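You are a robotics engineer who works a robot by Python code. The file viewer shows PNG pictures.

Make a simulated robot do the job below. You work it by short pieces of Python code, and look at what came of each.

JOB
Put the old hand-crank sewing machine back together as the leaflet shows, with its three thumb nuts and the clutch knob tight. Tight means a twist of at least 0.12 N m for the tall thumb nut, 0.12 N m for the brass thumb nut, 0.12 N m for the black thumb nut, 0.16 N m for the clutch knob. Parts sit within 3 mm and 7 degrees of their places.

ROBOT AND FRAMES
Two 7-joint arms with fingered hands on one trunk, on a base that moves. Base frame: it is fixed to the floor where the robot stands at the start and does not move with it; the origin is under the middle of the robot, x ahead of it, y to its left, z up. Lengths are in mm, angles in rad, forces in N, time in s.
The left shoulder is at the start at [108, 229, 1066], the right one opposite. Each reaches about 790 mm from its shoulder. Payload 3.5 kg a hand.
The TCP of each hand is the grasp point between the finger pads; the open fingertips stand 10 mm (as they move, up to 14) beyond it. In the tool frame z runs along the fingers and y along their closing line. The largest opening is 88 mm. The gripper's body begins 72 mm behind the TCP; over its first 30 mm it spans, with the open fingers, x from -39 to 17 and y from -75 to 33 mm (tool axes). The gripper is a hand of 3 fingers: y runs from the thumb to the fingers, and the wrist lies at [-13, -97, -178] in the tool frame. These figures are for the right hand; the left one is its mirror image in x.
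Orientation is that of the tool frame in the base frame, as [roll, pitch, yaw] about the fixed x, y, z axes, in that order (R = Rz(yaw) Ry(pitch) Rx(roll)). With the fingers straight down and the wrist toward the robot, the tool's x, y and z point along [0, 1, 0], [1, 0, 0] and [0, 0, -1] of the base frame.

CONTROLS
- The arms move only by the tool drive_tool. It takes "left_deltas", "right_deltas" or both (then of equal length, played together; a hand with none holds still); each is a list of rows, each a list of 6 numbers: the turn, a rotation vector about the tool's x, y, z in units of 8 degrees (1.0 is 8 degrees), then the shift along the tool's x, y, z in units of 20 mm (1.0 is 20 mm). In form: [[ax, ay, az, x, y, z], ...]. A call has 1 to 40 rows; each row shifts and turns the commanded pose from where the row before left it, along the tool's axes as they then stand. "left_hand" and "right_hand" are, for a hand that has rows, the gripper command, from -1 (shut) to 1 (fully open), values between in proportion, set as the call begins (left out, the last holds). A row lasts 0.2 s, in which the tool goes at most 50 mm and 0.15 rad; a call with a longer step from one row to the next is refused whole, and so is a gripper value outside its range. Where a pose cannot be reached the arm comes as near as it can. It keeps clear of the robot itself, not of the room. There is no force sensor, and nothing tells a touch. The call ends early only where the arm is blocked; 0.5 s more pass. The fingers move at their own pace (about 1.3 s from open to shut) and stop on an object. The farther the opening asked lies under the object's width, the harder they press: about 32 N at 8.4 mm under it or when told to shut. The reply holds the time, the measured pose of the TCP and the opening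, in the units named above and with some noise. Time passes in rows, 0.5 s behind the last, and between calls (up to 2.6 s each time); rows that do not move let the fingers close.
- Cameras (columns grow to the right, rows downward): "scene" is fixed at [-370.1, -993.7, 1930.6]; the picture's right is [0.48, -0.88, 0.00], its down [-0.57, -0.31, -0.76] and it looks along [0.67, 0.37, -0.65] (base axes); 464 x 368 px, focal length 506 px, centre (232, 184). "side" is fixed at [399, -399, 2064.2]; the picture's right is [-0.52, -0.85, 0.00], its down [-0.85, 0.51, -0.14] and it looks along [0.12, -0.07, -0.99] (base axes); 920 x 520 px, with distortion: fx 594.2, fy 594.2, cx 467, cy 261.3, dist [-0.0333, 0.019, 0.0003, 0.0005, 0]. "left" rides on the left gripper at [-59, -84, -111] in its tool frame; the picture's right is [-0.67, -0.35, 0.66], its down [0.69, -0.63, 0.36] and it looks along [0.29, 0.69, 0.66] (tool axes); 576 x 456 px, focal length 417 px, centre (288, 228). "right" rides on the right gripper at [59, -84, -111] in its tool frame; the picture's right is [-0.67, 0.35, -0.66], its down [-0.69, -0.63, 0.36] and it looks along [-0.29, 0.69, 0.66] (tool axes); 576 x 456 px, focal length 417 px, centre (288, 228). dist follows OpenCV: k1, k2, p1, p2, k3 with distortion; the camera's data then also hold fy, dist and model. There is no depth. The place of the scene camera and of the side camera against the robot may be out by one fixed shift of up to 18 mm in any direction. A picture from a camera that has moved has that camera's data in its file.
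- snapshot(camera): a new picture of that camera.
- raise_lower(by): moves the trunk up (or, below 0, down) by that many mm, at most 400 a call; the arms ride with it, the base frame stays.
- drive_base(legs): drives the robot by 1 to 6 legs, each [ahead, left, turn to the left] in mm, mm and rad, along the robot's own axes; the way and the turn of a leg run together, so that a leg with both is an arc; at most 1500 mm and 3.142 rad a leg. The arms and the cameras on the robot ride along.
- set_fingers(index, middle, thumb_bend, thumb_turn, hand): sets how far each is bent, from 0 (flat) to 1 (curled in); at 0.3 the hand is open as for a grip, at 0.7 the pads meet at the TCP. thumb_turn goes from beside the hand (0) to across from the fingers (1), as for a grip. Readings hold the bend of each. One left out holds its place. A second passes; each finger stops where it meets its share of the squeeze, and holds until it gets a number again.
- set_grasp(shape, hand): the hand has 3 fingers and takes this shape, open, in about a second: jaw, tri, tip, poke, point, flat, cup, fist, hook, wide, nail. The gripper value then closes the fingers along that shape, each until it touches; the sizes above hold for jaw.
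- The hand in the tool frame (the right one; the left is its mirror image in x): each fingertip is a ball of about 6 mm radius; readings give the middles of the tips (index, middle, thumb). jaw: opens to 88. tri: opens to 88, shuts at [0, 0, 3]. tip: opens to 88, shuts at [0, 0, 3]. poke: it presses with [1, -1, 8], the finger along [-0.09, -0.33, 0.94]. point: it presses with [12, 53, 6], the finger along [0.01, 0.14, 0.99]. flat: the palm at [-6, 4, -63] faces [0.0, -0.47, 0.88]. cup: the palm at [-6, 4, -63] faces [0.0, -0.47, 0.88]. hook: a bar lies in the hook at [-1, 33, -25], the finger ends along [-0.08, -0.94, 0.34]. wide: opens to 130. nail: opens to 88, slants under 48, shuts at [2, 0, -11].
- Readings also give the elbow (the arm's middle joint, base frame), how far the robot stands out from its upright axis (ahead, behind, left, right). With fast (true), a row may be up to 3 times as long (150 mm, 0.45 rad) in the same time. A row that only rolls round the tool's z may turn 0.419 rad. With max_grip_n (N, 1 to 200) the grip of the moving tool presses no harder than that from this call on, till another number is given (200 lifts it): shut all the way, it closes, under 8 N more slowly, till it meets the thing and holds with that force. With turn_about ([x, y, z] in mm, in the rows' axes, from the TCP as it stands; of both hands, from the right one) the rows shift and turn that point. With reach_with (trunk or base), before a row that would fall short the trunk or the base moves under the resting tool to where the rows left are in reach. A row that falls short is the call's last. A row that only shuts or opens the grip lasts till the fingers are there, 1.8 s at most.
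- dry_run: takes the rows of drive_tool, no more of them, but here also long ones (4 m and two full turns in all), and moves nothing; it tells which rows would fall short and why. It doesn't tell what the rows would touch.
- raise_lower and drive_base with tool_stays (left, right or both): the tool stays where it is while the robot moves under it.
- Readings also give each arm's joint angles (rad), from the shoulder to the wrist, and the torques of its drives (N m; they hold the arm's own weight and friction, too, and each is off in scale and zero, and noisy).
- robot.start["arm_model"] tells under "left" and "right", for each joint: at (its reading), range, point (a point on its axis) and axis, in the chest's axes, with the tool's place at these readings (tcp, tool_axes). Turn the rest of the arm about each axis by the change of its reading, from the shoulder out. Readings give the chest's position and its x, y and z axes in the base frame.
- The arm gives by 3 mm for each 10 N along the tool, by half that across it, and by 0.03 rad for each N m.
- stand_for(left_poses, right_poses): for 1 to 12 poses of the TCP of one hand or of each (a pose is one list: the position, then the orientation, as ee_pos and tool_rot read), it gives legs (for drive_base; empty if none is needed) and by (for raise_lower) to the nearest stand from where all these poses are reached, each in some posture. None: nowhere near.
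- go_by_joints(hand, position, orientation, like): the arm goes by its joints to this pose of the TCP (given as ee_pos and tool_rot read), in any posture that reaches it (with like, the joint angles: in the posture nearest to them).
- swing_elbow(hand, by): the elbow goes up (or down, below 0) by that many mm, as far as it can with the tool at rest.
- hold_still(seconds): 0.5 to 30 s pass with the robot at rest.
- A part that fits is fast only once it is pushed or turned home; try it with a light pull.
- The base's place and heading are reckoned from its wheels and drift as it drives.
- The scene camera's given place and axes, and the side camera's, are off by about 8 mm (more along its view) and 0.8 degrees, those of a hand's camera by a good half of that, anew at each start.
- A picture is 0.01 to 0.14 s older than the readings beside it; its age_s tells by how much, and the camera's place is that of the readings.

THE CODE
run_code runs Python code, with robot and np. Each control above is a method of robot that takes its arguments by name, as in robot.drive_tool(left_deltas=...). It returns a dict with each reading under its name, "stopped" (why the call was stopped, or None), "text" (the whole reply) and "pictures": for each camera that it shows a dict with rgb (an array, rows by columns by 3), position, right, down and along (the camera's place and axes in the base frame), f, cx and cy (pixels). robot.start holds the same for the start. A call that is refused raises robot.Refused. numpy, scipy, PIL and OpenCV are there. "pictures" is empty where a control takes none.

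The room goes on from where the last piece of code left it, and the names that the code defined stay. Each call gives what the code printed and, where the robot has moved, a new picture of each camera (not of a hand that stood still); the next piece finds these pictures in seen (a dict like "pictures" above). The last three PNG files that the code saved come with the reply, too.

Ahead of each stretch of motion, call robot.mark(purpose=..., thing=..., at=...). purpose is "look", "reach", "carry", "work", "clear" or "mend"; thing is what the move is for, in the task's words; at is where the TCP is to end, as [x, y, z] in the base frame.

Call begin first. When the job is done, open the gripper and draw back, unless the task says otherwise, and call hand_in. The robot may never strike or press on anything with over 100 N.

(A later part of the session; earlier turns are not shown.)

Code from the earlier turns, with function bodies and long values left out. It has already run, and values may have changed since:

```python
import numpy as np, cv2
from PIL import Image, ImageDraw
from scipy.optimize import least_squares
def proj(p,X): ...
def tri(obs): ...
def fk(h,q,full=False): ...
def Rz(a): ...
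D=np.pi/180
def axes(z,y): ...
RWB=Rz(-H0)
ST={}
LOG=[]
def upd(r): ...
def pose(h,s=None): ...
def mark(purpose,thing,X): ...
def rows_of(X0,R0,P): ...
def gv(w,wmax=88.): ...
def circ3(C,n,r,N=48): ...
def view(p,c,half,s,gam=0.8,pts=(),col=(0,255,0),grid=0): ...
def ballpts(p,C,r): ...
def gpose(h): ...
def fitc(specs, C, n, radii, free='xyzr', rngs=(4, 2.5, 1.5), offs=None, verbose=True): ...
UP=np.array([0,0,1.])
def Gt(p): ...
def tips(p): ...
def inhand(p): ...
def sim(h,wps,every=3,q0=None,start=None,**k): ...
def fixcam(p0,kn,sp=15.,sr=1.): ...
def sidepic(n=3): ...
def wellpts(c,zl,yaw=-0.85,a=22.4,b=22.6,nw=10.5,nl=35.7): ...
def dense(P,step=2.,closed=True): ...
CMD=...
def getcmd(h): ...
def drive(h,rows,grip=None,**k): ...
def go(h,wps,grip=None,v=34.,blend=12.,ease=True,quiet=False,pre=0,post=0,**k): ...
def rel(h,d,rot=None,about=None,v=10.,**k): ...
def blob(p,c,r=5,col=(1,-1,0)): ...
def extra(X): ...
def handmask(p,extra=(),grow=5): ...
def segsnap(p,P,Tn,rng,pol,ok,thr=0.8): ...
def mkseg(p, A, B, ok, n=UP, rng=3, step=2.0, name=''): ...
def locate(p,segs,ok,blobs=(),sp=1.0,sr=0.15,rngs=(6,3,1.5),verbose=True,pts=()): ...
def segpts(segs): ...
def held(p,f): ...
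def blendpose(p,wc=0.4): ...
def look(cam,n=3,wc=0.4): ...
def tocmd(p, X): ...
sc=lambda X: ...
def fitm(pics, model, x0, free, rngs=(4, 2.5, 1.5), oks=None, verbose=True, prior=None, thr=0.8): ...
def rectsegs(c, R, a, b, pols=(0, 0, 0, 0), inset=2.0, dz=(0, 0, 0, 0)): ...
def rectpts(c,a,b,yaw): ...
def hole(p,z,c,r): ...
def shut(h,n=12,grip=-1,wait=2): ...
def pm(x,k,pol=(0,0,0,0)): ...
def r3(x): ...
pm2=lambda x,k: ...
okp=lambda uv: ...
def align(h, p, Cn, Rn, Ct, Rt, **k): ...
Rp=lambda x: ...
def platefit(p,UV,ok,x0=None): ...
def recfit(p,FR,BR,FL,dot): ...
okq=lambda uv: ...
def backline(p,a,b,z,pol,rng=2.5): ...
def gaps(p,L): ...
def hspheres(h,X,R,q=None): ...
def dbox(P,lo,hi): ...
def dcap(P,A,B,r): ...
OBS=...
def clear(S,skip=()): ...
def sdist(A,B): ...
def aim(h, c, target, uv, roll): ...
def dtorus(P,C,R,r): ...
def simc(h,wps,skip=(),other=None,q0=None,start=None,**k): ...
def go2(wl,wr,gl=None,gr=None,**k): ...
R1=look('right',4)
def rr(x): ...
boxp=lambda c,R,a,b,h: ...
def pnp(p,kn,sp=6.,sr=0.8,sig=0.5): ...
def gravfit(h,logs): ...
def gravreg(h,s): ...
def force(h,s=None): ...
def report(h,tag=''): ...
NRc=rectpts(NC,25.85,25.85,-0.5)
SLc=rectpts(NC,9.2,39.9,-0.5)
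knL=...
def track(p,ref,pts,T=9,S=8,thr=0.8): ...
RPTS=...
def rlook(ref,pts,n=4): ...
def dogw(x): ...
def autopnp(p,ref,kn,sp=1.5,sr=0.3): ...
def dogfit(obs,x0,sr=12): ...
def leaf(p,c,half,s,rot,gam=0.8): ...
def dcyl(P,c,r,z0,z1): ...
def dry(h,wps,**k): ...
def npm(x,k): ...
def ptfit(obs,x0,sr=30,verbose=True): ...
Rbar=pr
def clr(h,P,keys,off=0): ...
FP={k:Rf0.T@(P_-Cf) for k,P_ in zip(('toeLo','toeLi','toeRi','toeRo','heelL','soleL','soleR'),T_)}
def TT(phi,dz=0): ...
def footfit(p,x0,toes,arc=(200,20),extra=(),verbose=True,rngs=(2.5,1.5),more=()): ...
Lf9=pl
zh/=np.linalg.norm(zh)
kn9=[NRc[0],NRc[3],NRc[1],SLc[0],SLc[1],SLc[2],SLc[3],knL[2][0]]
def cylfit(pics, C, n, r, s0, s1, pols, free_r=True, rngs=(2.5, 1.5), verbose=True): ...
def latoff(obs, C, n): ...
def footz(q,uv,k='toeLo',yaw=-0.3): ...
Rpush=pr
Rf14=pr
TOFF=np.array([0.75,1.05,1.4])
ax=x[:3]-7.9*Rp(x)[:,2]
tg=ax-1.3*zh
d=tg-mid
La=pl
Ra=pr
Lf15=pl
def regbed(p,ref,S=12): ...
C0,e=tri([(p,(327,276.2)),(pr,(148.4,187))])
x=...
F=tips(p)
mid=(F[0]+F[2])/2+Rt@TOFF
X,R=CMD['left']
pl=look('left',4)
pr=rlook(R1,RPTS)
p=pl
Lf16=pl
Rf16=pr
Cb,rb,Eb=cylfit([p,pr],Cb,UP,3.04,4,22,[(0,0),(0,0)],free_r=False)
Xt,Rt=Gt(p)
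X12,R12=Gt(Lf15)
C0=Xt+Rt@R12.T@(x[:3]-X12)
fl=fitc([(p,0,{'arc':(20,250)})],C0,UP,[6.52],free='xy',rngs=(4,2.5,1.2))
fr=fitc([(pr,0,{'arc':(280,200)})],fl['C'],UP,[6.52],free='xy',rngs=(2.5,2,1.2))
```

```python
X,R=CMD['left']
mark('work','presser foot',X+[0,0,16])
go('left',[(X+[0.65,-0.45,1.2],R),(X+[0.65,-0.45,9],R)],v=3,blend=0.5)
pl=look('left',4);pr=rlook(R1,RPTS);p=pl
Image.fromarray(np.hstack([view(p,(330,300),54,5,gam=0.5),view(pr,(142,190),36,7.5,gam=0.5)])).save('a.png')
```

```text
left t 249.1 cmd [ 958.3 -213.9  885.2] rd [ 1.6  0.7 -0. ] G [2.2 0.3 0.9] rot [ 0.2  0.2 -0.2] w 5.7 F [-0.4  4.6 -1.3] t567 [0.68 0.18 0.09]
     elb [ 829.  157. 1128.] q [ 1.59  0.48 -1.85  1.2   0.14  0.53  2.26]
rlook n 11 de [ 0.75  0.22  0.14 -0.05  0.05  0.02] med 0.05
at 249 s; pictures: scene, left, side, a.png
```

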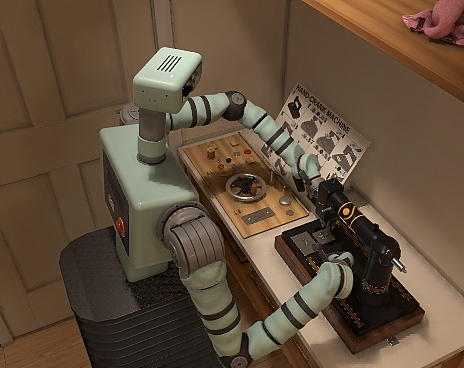

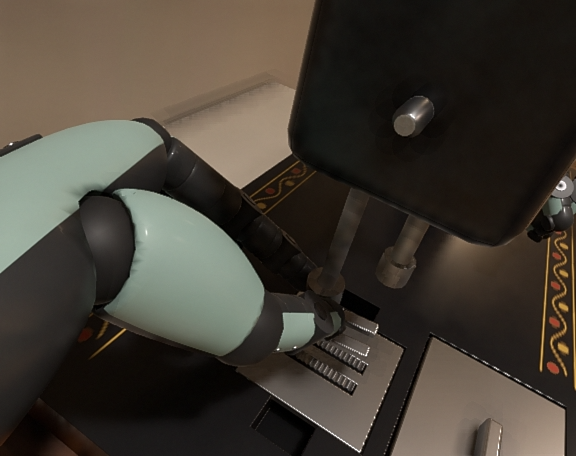

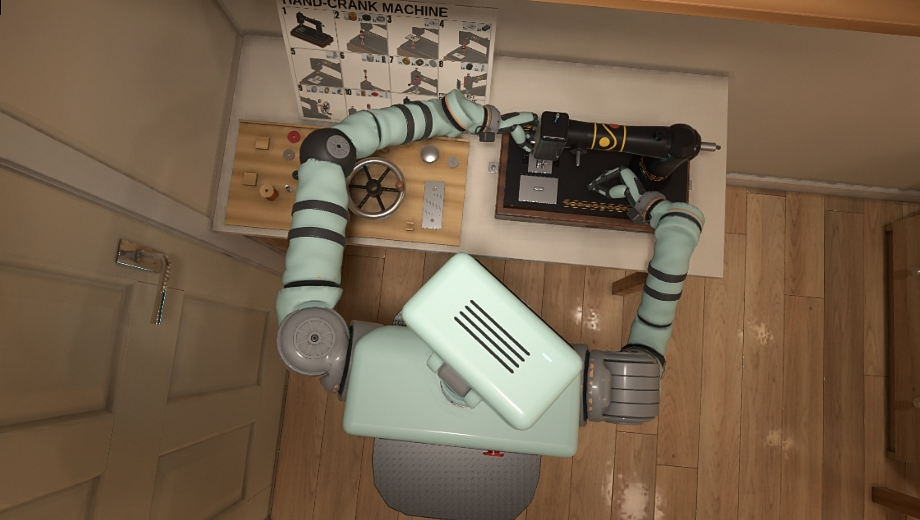

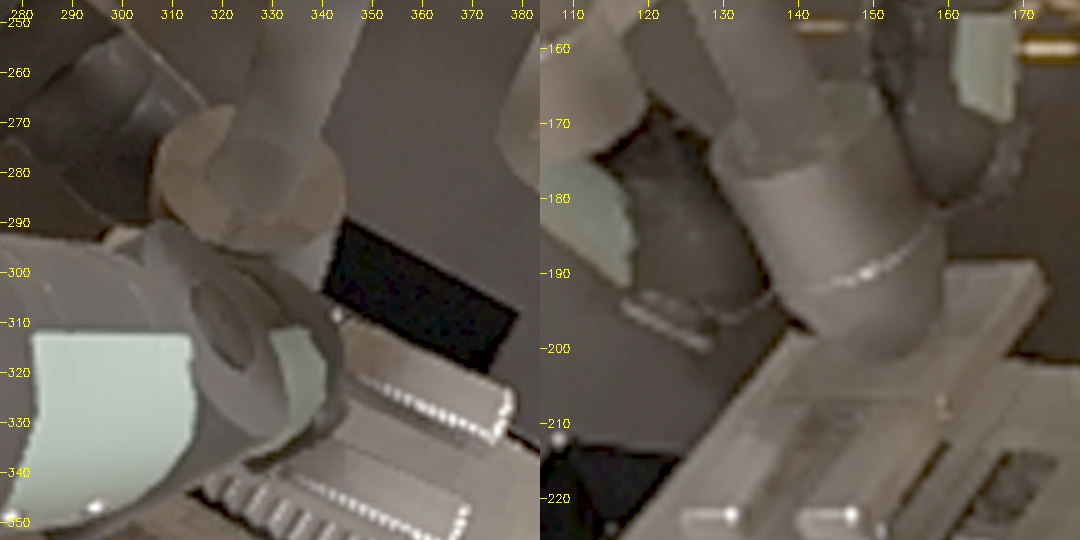

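```python
def footzy(q,obs):
    def res(y): return np.concatenate([proj(q,np.r_[958.2,-219.3,y[0]]+Rz(y[1]*D)@FP[k])-uv for k,uv in obs])
    f=least_squares(res,[890.,0]);return f.x.round(2),f.fun.round(1)
print(footzy(pr,[('toeLo',(147.8,222.3)),('toeRo',(125,222.3)),('soleL',(159.3,207.5)),('heelL',(171.5,188.5))]))
print(footzy(Rpush,[('toeLo',(141.8,220)),('toeRo',(119,218)),('heelL',(166.5,185.5))]))
print(footzy(Rf16,[('toeLo',(141.8,220))]))
```

```text
(array([890.92,   5.14]), array([-0.2,  1.5, -0. ,  0.1, -0.3, -0.7, -2.6,  0.5]))
(array([893.57,   0.84]), array([-0.3,  0.1,  0.8, -0.5,  0.1,  0.1]))
(array([894.12,   0.93]), array([-0.,  0.]))
at 249 s; pictures: none, as the robot has not moved
```

```python
X,R=CMD['left']
a=np.array([958.2,-219.3,0])-np.array([2.5,0.5,0]);Rd_=Rz(-5*D)
X2=a+Rd_@(X-a)+1.3*zh
go('left',[(X2+[0,0,1.5],Rd_@R),(X2+[0,0,8.5],Rd_@R)],v=9,blend=0.3,ease=False,quiet=True) if False else None
P_=[(X+(X2-X)*t+[0,0,1.5*t],Rz(-5*t*D)@R) for t in (0.3,0.7,1)]+[(X2+[0,0,z],Rd_@R) for z in (3.2,5,6.8,8.5)]
drive('left',rows_of(X,R,P_));report('left')
pl=look('left',4);pr=rlook(R1,RPTS);p=pl
Image.fromarray(np.hstack([view(p,(330,300),54,5,gam=0.5),view(pr,(142,190),36,7.5,gam=0.5)])).save('a.png')
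```

```text
left t 250.8 cmd [ 958.  -215.2  893.7] rd [ 2.9  1.2 -1.5] G [ 3.2  0.7 -1.8] rot [ 0.2 -0.1 -0. ] w 5.6 F [ 1.3  7.9 -5.1] t567 [1.37 0.81 0.28]
rlook n 11 de [ 0.35 -0.22  0.36  0.03 -0.07 -0.  ] med 0.06
at 251 s; pictures: scene, left, side, a.png
```

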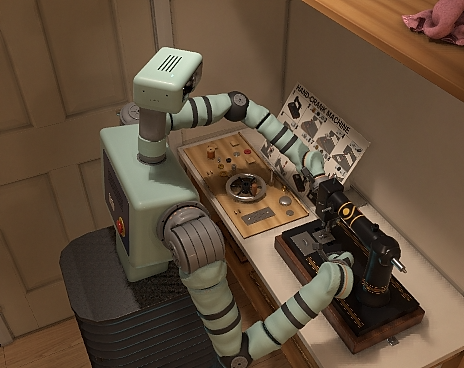

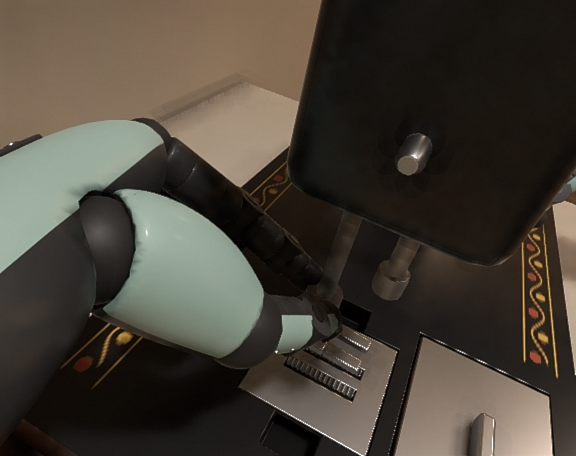

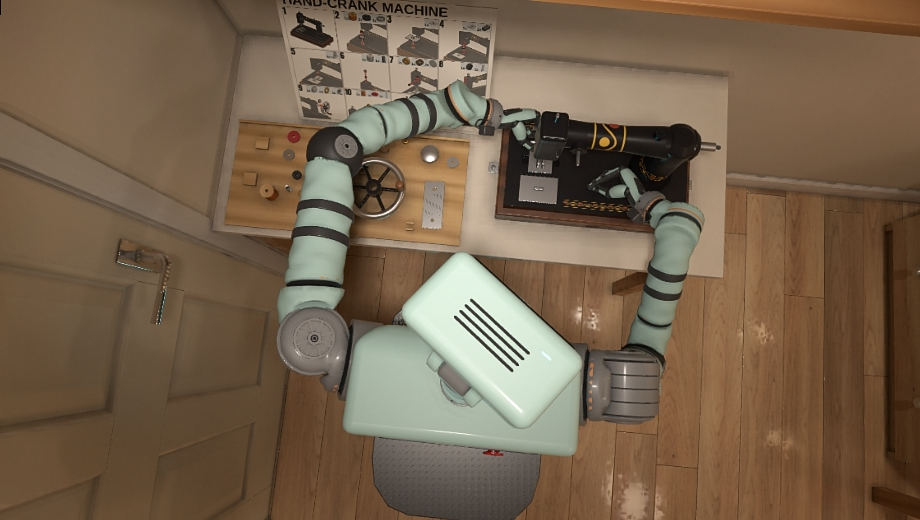

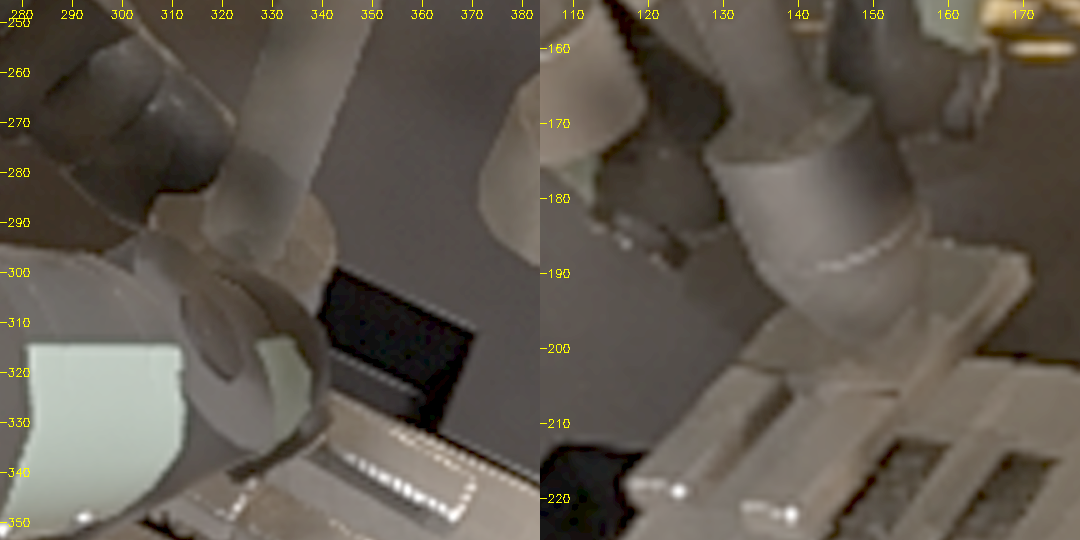

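```python
Lf18,Rf18=pl,pr
print(footzy(pr,[('toeLo',(139.5,222.3)),('toeRo',(117.5,218)),('soleL',(153.5,206.3)),('heelL',(169.5,187.5))]))
ims=[]
for q in (Rbar,Rf16,Rf14):
    Cq,_,_=cylfit([q],np.array([958.2,-219.3,884.8]),UP,3.04,4,22,[(0,0)],free_r=False,verbose=False)
    Cq=np.array([958.2,-219.3,884.8])+np.array([0.71,-0.70,0])*((Cq-[958.2,-219.3,884.8])@[0.71,-0.70,0])
    f=fitc([(q,0,{'arc':(30,130),'thr':0.4})],Cq,UP,[3.0],free='z',rngs=(2,1.2));ims.append(view(q,(142,178),12,15,gam=0.5,pts=f['rings']))
f=fitc([(pr,0,{'arc':(10,150),'thr':0.4})],np.array([958.2,-219.3,893.3]),UP,[6.52],free='z',rngs=(2,1.2))
Image.fromarray(np.hstack(ims)).save('a.png');Image.fromarray(view(pr,(142,185),40,10,gam=0.5,pts=f['rings'])).save('b.png')
print(ST['right_joint angles'],CMD['right'])
```

```text
(array([892.98,  -5.32]), array([-0.8, -0. ,  1.1, -0.3,  0.6, -0.5, -1. ,  0.7]))
C [ 958.17 -219.27  885.1 ] n  r [3.] o  N [14] med 0.05
C [ 958.23 -219.33  885.25] n  r [3.] o  N [14] med 0.09
C [ 958.34 -219.44  884.17] n  r [3.] o  N [9] med 0.17
C [ 958.2 -219.3  893.4] n  r [6.52] o  N [19] med 0.21
[0.171, 0.346, 0.272, 2.112, 1.573, -1.714, 1.073] (array([ 888.22, -319.28,  897.28]), array([[ 0.1 ,  0.99, -0.01],
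       [ 0.63, -0.06,  0.77],
       [ 0.77, -0.09, -0.63]]))
at 251 s; pictures: a.png, b.png
```

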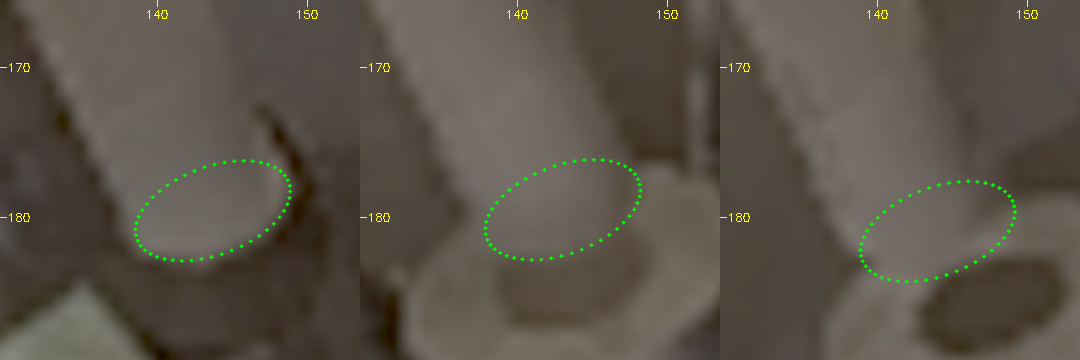

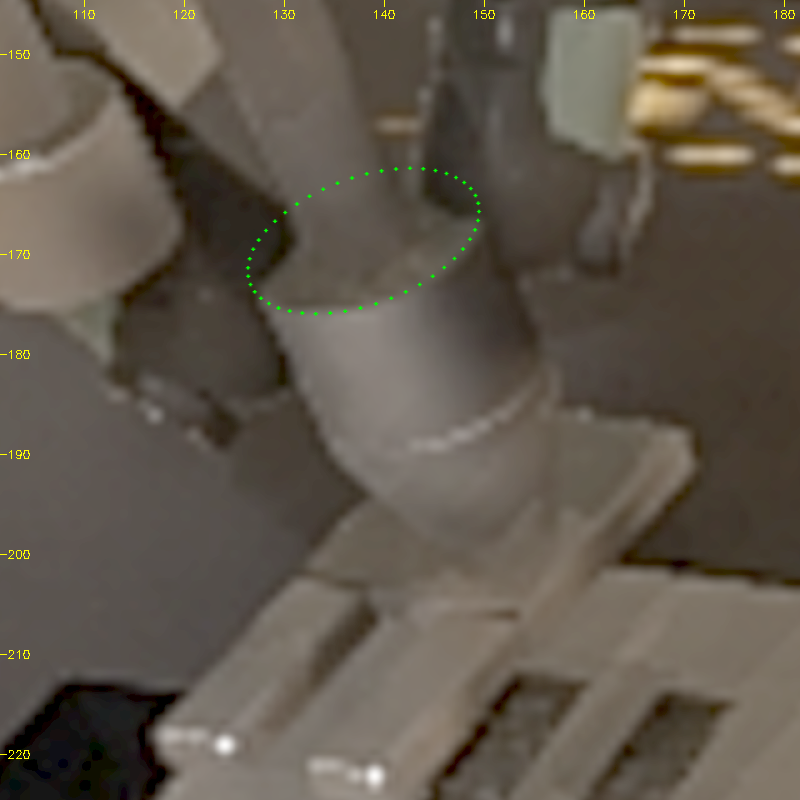

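```python
Rp_=axes((0,np.cos(29*D),-np.sin(29*D)),(1,0,0))
print(Gt(pr)[0]-CMD['right'][0],pose('right')[0]-CMD['right'][0],gpose('right')[0]-CMD['right'][0])
SB=np.array([958.2,-219.3,871.0])
tipc=np.array([0,0,3.0])
Xso=np.array([958.2,-243,864.0])-Rp_@tipc;Xin=np.array([958.2,-225,862.3])-Rp_@tipc
W=[(Xso+[-15,-25,14],Rp_),(Xso,Rp_)]
Sl=hspheres('left',*CMD['left'],np.array(ST['left_joint angles']))
P,Q=simc('right',W+[(Xin,Rp_),(Xin+[0,4,8],Rp_)],other=Sl)
print(clr('right',P,('head','arm','pillar','tstud','bed','nbar','pbar')))
print(Q[::2].round(2))
S=hspheres('right',Xin,Rp_);print((OBS['bed'](S[:,:3])-S[:,3]).round(1))
Rlog=[s for s in LOG if 'right_joint torques' in s];print(len(Rlog),np.array([s['right_joint torques'] for s in Rlog[-6:]]))
```

```text
[ 0.4  -0.59 -0.17] [ 0.11 -1.42 -0.88] [-0.36 -2.77  0.54]
right rows 6 maxerr 0.1 dq 0.13 margin [1.34 0.46 2.3  0.45 1.3  1.18 1.97] q [ 0.33  0.06  0.2   1.8   1.39 -1.48  0.76] elb [ 590. -353.  856.]
   clear [(5.5, 'pillar', 12, 3), (3.1, 'bed', 0, 4), (8.1, 'pbar', 0, 5)] other 4
{'head': 33.2, 'arm': 34.2, 'pillar': 5.5, 'tstud': 23.1, 'bed': 3.1, 'nbar': 19.4, 'pbar': 8.1}
[[ 0.19  0.31  0.27  2.07  1.56 -1.69  1.03]
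 [ 0.28  0.18  0.26  1.87  1.53 -1.56  0.81]
 [ 0.33  0.07  0.21  1.79  1.41 -1.48  0.73]]
[  0.8   0.8   7.7   9.4  14.5   9.   17.   19.   23.7  28.   26.7  20.8  34.7 105.   89.4]
124 [[ 5.47  4.82  1.72  4.43  0.29  0.49  0.03]
 [ 5.65  4.33  1.96  4.55  0.28  0.51  0.04]
 [ 5.3   4.84  1.83  4.56  0.3   0.51  0.02]
 [ 5.58  4.86  1.89  4.49  0.35  0.5  -0.01]
 [ 5.38  4.78  1.83  4.85  0.32  0.48  0.04]
 [ 5.32  4.59  1.77  4.5   0.32  0.52  0.05]]
at 251 s; pictures: none, as the robot has not moved
```

```python
def dforce(h,s0,s=None):
    s=s or ST;r=np.array(s[h+'_joint torques'])-np.array(s0[h+'_joint torques']);X,R,P,A=fk(h,np.array(s[h+'_joint angles']),True);Rc=RWB@np.array(s['chest axes']).T
    J=np.cross(A,(X-P)/1000);w=1/np.array([.4,.4,.3,.3,.08,.08,.04]);return (Rc@-np.linalg.lstsq(J*w[:,None],r*w,rcond=None)[0]).round(1)
Rp_=Rz(-8*D)@axes((0,np.cos(29*D),-np.sin(29*D)),(1,0,0))
offR=np.array([0.2,-1.3,-0.2])
Xso=np.array([956.5,-241,865.0])-Rp_@tipc-offR
W=[(Xso+[-15,-25,14],Rp_),(Xso,Rp_)]
P,Q=simc('right',W,other=Sl);print(clr('right',P,('head','arm','pillar','tstud','bed')))
X,R=CMD['left'];Rd_=Rz(2.5*D)
go('left',[(a+Rd_@(X-a)+[0,0,-2],Rd_@R)],v=20)
mark('reach','presser foot',Xso+[2,16,-2])
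upd(robot.set_grasp(shape='tip',hand='right'))
go('right',W,grip=gv(3),v=28)
S0=dict(ST);report('left')
pl=look('left',4);pr=look('right',4)
Image.fromarray(view(pl,(350,310),(80,70),6,gam=0.5)).save('a.png')
Image.fromarray(view(pr,(240,280),(110,90),4.5,gam=0.5,pts=[NRc,SLc])).save('b.png')
```

```text
right rows 6 maxerr 0.2 dq 0.09 margin [1.33 0.42 2.3  0.43 1.32 1.18 1.96] q [ 0.26  0.02  0.23  1.88  1.27 -1.41  0.78] elb [ 569. -343.  851.]
   clear [(24.6, 'pillar', 7, 0), (3.7, 'bed', 0, 5)] other 15
{'head': 46.9, 'arm': 39.9, 'pillar': 24.6, 'tstud': 34.3, 'bed': 3.7}
left t 251.4 cmd [ 957.8 -215.1  891.7] rd [ 2.  2. -0.] G [3.2 1.5 0.3] rot [ 0.3 -0.1  0.2] w 4.7 F [ 1.8  8.1 -1.6] t567 [0.83 0.66 0.2 ]
right t 254.0 cmd [ 955.9 -242.3  866.7] rd [0.5 0.4 0.4] G [1.6 0.8 0.5] rot [-0.2  0.   0.2] w 38.5 tq [6.57, 2.27, 1.33, 5.36, 0.31, 0.56, 0.09]
     elb [ 559. -402.  854.] q [ 0.24  0.23  0.05  1.89  1.28 -1.2   0.87]
left t 254.0 cmd [ 957.8 -215.1  891.7] rd [ 2.1  2.1 -0.1] G [3.3 1.6 0.3] rot [ 0.2 -0.1  0.1] w 4.7 F [ 1.7  6.5 -2.3] t567 [0.85 0.68 0.15]
at 254 s; pictures: scene, right, side, a.png, b.png
```

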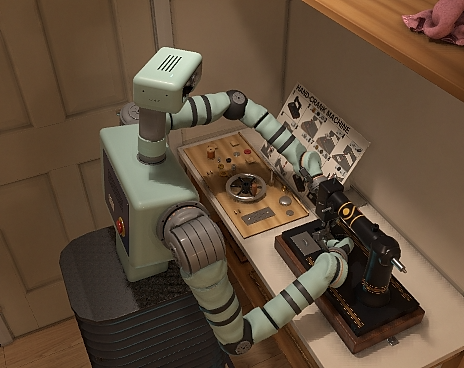

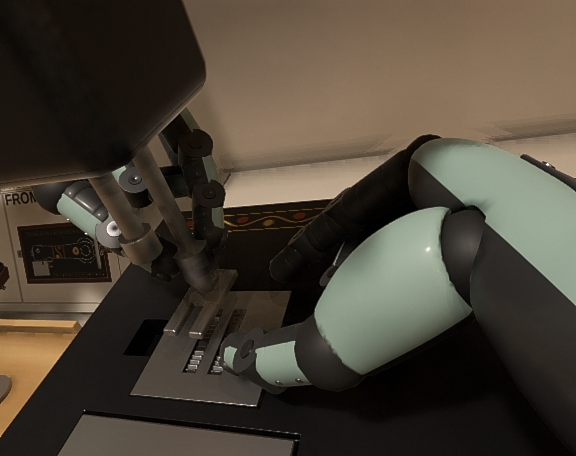

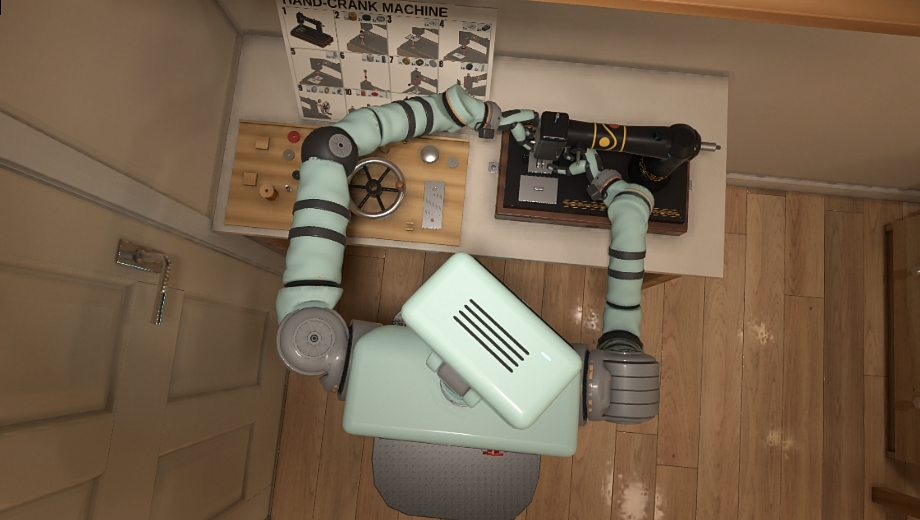

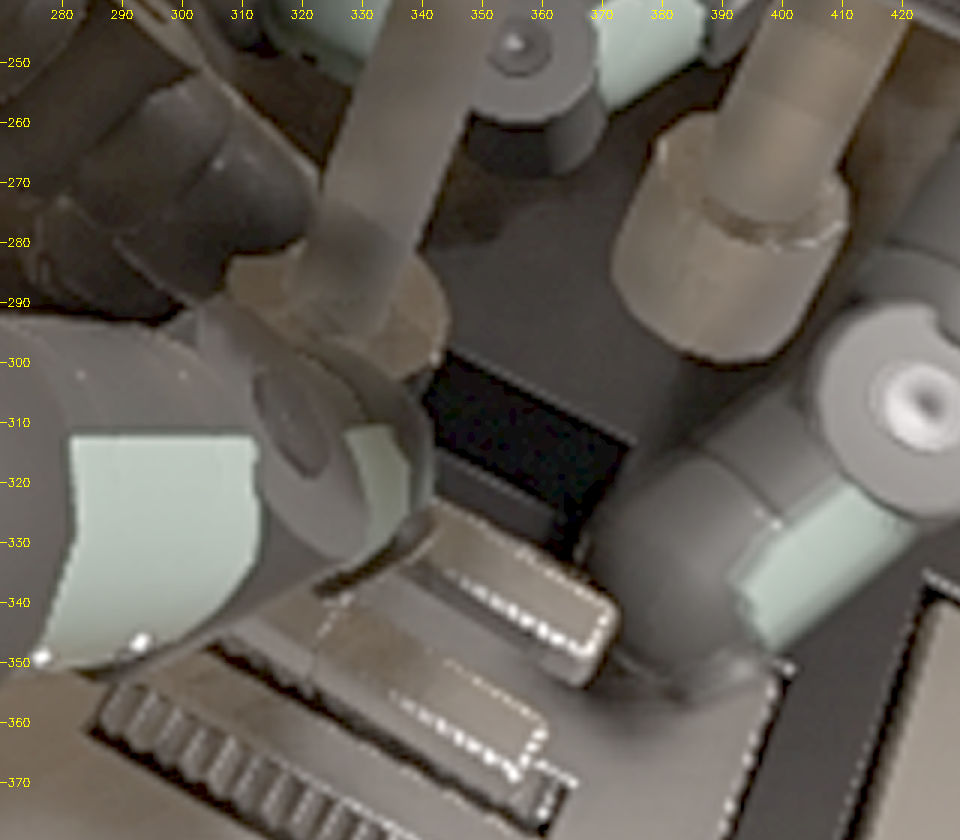

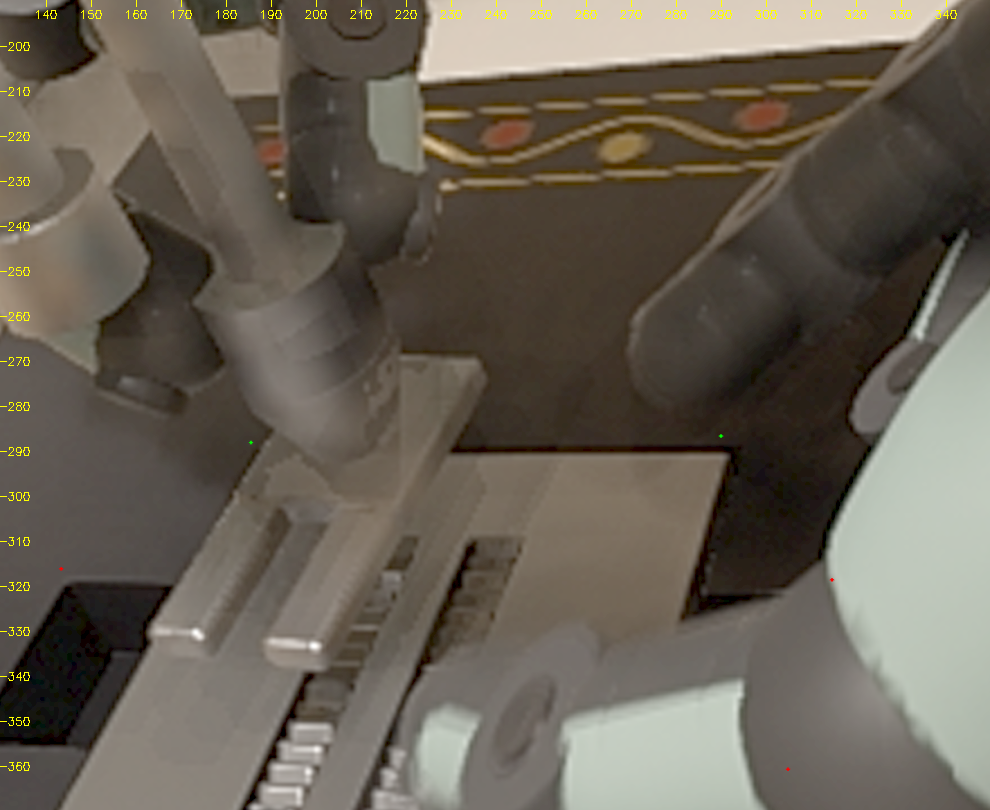

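```python
drive('right',[[0]*6],gv(3));print(ST['right_width'],ST['right_fingertips'],ST['clock'])
S0=dict(ST)
pl=look('left',4);pr=look('right',4);Rq1=pr;Lq1=pl
kn=[(NRc[2],(292.7,289.3)),(NRc[3],(259.7,407.3)),(NRc[0],(130,396)),(SLc[1],(145,319)),(SLc[0],(123.5,355.5)),(knL[2][0],(299.5,434)),(knL[1][0],(84,410))]
pnp(pr,kn,sp=4,sr=0.5);print(Gt(pr)[0]-CMD['right'][0],tips(pr))
regbed(pl,Lf16)
print(footzy(pr,[('toeLo',(201.5,333.3)),('toeLi',(189,333)),('toeRi',(175,330.7)),('toeRo',(163.5,330.3)),('heelL',(235,269.7))]))
Image.fromarray(view(pr,(200,340),(130,105),4,gam=0.5,pts=[[k[0] for k in kn],ballpts(pr,tips(pr)[0],6),ballpts(pr,tips(pr)[2],6)])).save('b.png')
Image.fromarray(view(pl,(350,310),(80,70),6,gam=0.5,pts=[ballpts(pl,tips(pr)[0],6),ballpts(pl,tips(pr)[2],6)])).save('a.png')
```

```text
1.9 [[0.8, 5.8, 2.5], [-6.9, -3.4, -39.9], [-0.4, -9.4, 3.2]] 255.5
e [-3.4   0.19  1.43 -0.35 -0.59 -0.05] [[0.8, -0.2], [0.0, -0.5], [0.7, -0.5], [-0.2, 0.3], [-0.3, -0.4], [-1.8, 0.6], [0.1, 1.3]]
[1.99 2.5  0.5 ] [array([ 964.04, -238.11,  866.66]), array([ 948.88, -277.04,  880.67]), array([ 949.02, -235.85,  865.19])]
e [-2.81 -1.3   0.98 -0.05  0.1  -0.01] [[-0.1, 0.0], [0.0, -0.1]]
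(array([892.95,  -5.96]), array([-1.7, -0.2,  0.4, -1.2,  0.9, -0.5,  2.6, -1.2,  0.4,  1.4]))
at 256 s; pictures: scene, right, side, b.png, a.png
```

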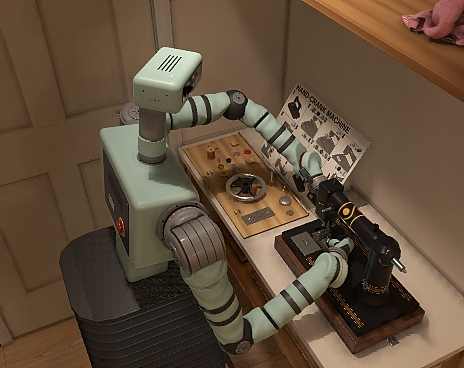

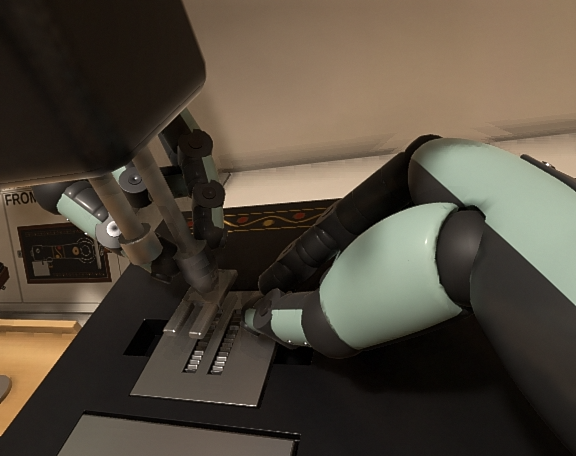

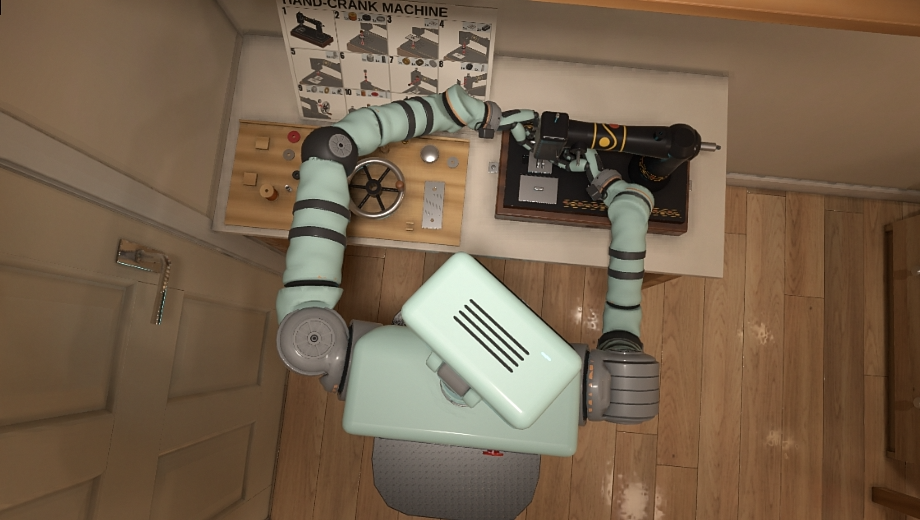

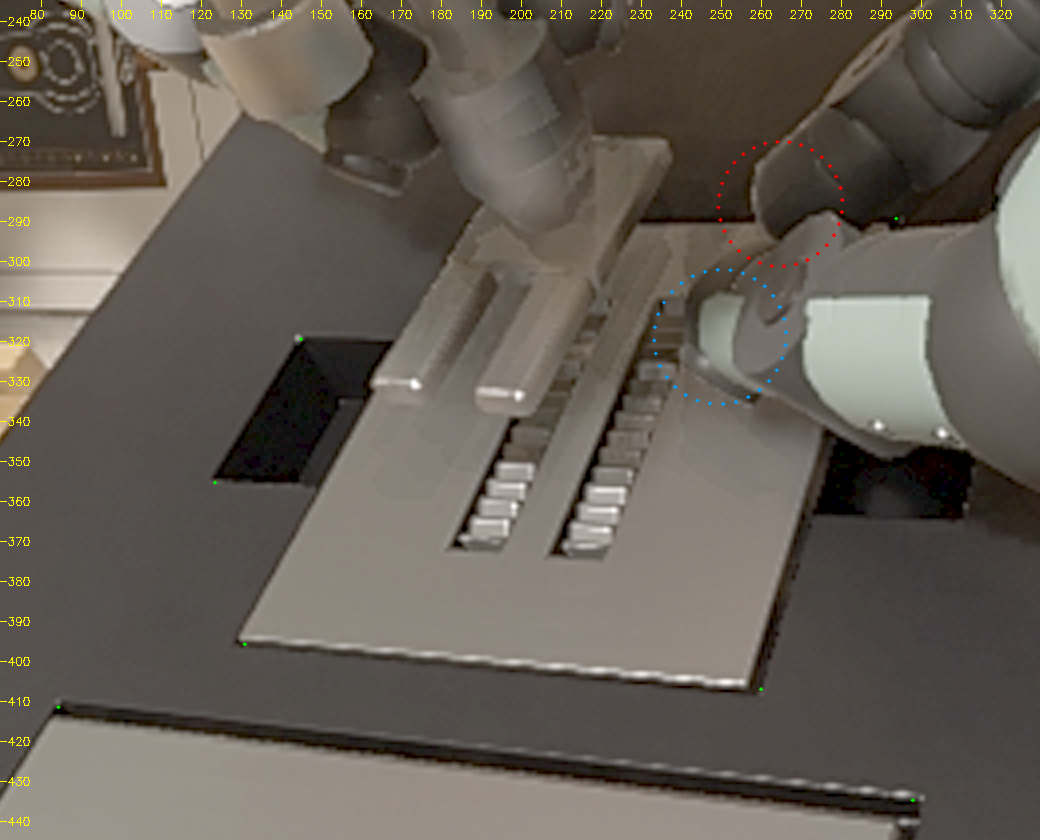

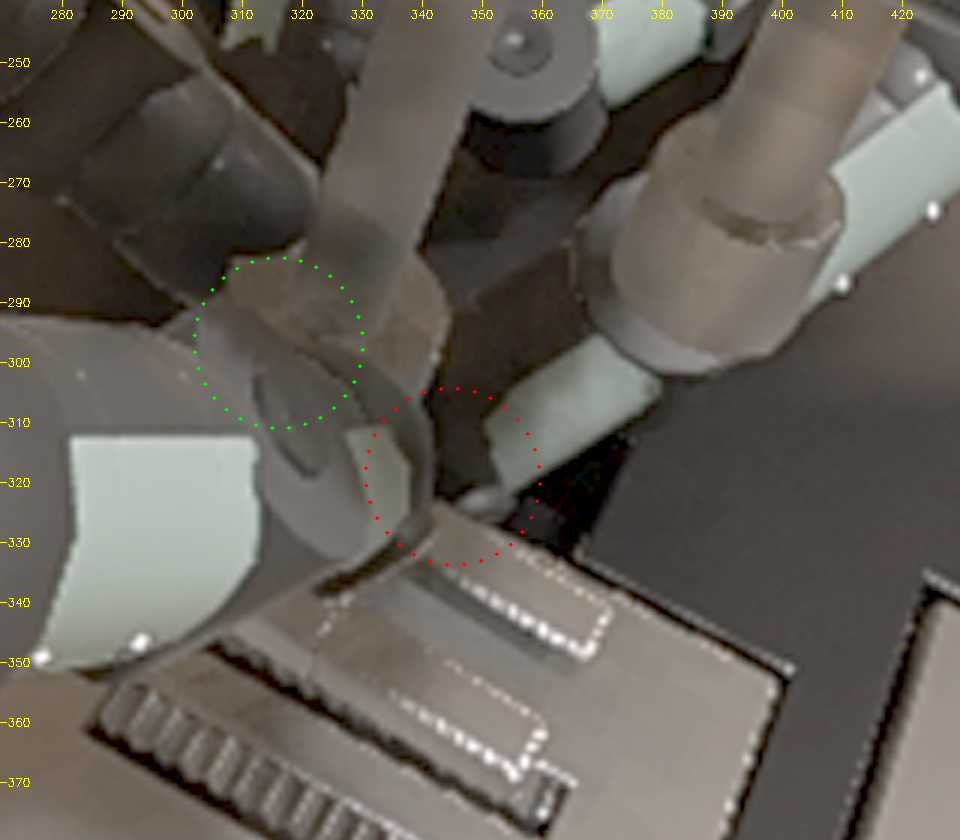

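```python
import inspect, time
import glob,re
src=''.join(open(f).read()+'\n' for f in sorted(glob.glob('lib*.py'),key=lambda s:int(re.findall(r'\d+',s)[0])))
print(len(src))
import ast
defs={}
for f in sorted(glob.glob('lib*.py'),key=lambda s:int(re.findall(r'\d+',s)[0])):
    t=open(f).read()
    try:
        for n in ast.parse(t).body:
            if isinstance(n,ast.FunctionDef): defs[n.name]=ast.get_source_segment(t,n)
    except Exception as e: print(f,e)
print(list(defs))
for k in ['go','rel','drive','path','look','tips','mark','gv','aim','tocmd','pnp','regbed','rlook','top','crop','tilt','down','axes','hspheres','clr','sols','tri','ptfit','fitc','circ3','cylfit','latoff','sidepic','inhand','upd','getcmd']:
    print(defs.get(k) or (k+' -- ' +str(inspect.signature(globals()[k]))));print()
```

```text
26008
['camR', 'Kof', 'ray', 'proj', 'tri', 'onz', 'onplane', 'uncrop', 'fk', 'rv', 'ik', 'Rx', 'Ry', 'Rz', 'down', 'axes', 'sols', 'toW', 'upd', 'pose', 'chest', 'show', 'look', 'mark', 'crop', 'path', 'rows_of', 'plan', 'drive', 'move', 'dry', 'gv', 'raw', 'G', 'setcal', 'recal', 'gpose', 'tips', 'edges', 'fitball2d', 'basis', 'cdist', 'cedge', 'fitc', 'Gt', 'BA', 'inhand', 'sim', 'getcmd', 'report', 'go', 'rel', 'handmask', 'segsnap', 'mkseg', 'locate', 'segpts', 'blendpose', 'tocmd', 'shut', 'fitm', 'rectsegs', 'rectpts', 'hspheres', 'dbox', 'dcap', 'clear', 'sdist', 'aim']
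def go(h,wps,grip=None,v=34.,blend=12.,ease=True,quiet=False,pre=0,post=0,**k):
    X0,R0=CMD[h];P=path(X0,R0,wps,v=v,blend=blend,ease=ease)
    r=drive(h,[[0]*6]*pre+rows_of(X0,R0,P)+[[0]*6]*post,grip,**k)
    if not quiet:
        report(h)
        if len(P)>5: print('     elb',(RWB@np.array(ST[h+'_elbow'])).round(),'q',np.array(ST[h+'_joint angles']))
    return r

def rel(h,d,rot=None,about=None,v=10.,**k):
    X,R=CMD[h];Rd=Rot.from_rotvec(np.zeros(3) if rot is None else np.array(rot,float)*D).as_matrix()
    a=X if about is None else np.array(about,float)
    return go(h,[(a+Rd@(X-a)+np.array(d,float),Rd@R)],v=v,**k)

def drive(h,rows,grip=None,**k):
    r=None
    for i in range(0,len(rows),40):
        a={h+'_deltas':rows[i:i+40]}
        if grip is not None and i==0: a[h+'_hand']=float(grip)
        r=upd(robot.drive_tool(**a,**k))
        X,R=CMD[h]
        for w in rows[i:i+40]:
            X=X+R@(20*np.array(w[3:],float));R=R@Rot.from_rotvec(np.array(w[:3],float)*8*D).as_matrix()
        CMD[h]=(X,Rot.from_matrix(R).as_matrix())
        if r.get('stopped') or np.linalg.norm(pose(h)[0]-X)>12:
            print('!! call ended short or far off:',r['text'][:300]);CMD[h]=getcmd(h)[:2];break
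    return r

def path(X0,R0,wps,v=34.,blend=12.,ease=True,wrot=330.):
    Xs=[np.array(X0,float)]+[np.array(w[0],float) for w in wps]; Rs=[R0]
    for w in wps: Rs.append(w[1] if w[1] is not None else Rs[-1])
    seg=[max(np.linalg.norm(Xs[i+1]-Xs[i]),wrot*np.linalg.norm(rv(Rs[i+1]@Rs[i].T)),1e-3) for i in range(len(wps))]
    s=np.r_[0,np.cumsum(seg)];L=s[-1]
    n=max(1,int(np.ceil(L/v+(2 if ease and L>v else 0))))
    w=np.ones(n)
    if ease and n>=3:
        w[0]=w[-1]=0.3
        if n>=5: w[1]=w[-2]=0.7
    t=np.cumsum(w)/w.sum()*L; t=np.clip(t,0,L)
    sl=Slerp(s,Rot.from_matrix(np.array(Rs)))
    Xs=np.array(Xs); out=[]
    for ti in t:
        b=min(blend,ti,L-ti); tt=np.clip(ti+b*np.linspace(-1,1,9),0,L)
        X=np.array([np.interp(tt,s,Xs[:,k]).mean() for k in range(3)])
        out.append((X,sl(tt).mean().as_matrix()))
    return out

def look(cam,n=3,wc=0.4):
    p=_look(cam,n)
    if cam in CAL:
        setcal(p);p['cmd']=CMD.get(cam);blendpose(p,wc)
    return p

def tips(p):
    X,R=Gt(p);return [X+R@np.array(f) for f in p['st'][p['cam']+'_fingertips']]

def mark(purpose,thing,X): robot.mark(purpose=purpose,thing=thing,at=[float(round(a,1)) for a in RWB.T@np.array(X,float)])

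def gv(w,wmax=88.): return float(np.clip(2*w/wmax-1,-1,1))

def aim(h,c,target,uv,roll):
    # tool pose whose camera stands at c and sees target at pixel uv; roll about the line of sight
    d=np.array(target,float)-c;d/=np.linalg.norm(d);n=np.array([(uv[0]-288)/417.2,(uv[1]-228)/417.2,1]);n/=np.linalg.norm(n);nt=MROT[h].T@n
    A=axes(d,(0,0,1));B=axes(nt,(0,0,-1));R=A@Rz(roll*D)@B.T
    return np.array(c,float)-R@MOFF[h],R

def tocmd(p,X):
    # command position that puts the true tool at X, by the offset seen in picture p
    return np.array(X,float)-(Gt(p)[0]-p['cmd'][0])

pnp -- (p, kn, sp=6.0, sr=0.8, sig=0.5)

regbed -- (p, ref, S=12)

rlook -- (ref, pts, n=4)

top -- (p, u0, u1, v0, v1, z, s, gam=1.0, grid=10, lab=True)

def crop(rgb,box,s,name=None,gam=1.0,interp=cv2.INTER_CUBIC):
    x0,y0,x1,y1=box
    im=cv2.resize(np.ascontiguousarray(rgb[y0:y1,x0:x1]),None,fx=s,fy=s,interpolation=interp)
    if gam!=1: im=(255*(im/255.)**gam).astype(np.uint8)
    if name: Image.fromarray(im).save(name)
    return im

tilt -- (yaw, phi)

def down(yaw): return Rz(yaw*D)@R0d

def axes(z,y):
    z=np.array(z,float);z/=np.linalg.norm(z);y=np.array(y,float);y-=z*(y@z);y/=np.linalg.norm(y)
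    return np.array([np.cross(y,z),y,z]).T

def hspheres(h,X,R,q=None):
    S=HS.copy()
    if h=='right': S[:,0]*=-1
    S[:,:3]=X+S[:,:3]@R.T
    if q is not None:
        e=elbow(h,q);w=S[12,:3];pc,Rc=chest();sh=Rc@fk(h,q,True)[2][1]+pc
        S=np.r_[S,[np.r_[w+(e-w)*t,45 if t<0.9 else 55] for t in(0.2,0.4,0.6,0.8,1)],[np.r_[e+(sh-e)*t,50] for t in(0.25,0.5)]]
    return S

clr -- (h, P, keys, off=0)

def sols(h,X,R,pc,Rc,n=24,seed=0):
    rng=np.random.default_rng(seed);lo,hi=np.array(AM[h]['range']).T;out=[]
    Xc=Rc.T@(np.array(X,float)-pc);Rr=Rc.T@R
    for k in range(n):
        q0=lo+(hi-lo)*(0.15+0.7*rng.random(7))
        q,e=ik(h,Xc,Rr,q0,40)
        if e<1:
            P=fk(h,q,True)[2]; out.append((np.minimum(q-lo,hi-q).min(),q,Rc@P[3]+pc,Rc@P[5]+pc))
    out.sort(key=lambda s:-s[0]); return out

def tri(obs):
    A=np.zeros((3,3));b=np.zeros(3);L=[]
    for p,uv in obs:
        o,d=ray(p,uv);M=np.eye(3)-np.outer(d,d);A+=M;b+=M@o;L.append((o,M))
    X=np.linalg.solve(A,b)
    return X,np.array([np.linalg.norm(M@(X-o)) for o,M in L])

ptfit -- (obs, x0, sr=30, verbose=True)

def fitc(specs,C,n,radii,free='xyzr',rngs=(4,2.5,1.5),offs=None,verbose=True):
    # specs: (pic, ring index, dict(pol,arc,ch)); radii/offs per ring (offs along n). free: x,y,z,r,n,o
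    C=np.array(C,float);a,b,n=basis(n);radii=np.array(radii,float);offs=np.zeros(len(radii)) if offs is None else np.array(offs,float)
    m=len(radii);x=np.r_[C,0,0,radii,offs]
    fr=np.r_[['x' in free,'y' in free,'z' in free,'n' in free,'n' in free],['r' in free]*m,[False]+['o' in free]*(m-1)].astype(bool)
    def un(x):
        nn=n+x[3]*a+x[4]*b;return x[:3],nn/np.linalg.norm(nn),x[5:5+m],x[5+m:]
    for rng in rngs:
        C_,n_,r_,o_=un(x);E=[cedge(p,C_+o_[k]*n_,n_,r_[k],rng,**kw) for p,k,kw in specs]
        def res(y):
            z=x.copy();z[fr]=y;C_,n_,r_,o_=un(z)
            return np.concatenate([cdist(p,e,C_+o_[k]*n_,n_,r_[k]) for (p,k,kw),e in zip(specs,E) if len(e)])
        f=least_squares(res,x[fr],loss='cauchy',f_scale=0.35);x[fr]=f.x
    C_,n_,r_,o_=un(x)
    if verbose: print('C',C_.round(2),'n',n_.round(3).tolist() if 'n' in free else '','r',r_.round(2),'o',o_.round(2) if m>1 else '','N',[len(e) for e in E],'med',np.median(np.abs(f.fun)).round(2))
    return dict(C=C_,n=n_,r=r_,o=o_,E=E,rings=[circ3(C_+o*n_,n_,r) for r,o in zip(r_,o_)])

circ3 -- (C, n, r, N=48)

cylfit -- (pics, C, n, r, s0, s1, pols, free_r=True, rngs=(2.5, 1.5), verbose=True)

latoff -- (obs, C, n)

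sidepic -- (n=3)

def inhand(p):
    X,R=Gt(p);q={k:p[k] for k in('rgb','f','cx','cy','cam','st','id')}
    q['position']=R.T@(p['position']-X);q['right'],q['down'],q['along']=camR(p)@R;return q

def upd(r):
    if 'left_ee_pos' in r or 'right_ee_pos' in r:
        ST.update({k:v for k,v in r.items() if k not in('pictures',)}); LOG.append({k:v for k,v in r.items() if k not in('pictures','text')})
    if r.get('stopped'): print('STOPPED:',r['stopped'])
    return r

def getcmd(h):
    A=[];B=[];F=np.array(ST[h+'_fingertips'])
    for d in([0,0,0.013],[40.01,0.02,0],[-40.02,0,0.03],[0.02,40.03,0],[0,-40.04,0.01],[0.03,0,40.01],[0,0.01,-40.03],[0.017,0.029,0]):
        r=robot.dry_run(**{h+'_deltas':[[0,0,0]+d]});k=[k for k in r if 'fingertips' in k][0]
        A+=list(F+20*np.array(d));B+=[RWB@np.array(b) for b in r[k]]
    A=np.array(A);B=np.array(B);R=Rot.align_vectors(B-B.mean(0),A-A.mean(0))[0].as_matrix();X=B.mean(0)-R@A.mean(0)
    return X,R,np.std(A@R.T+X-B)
at 256 s; pictures: none, as the robot has not moved
```

```python
pl=look('left',4);pr=look('right',4)
Image.fromarray(np.hstack([pl['rgb'],pr['rgb']])).save('a.png')
C=np.array([958.2,-219.3,880])
Image.fromarray(np.hstack([view(pl,proj(pl,C).ravel(),70,5),view(pr,proj(pr,C).ravel(),70,5)])).save('b.png')
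print(pl['id'],pr['id'],pr['position'],pl['position'])
print(FP)
print(ST['right_fingertips'],ST['left_fingertips'],ST['right_width'],ST['left_width'])
print(ST['text'])
```

```text
143 144 [ 859.2  -305.39  975.46] [ 938.13 -113.07  996.47]
{'toeLo': array([-21.6,  -7.2, -19.4]), 'toeLi': array([-21.6,  -2.9, -19.4]), 'toeRi': array([-21.6,   2.9, -19.4]), 'toeRo': array([-21.6,   7.2, -19.4]), 'heelL': array([  8.13,  -7.41, -19.4 ]), 'soleL': array([ -7.64,  -7.9 , -19.4 ]), 'soleR': array([ -8.43,   7.23, -19.4 ])}
[[0.8, 5.8, 2.5], [-6.9, -3.4, -39.9], [-0.4, -9.4, 3.2]] [[-1.0, 7.3, 2.8], [7.5, -1.3, -49.0], [1.2, -8.6, 4.0]] 1.9 4.7
clock: 255.5
left_ee_pos: [652.4, -735.6, 891.6]
left_tool_rot: [-3.129, 0.979, 0.22]
left_width: 4.7
left_shape: tip
left_bend: [0.67, 1.0, 0.68, 1.0]
left_fingertips: [[-1.0, 7.3, 2.8], [7.5, -1.3, -49.0], [1.2, -8.6, 4.0]]
left_joint angles: [1.616, 0.469, -1.869, 1.168, 0.12, 0.597, 2.258]
left_joint torques: [14.76, 2.07, 7.94, 0.52, 0.92, 0.82, 0.14]
left_elbow: [763.0, -364.3, 1133.9]
right_ee_pos: [632.6, -757.2, 867.3]
right_tool_rot: [-3.139, -1.061, 0.804]
right_width: 1.9
right_shape: tip
right_bend: [0.69, 0.93, 0.69, 1.0]
right_fingertips: [[0.8, 5.8, 2.5], [-6.9, -3.4, -39.9], [-0.4, -9.4, 3.2]]
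right_joint angles: [0.237, 0.227, 0.052, 1.888, 1.278, -1.201, 0.871]
right_joint torques: [6.75, 2.55, 1.31, 5.38, 0.27, 0.51, 0.06]
right_elbow: [216.8, -653.8, 854.3]
right joints allow a turn about the tool's z of: [1.396, -2.443]
trunk travel left (down, up): [-228.0, 227.0]
robot x, y, heading: [308.9, -343.6, -0.646]
stands out: [594.0, 262.0, 333.0, 360.0]
chest position: [323.5, -351.8, 1150.9]
chest axes: [[0.7913, -0.5951, -0.1404], [0.6011, 0.7992, -0.0002], [0.1123, -0.0843, 0.9901]]
at 256 s; pictures: a.png, b.png
```

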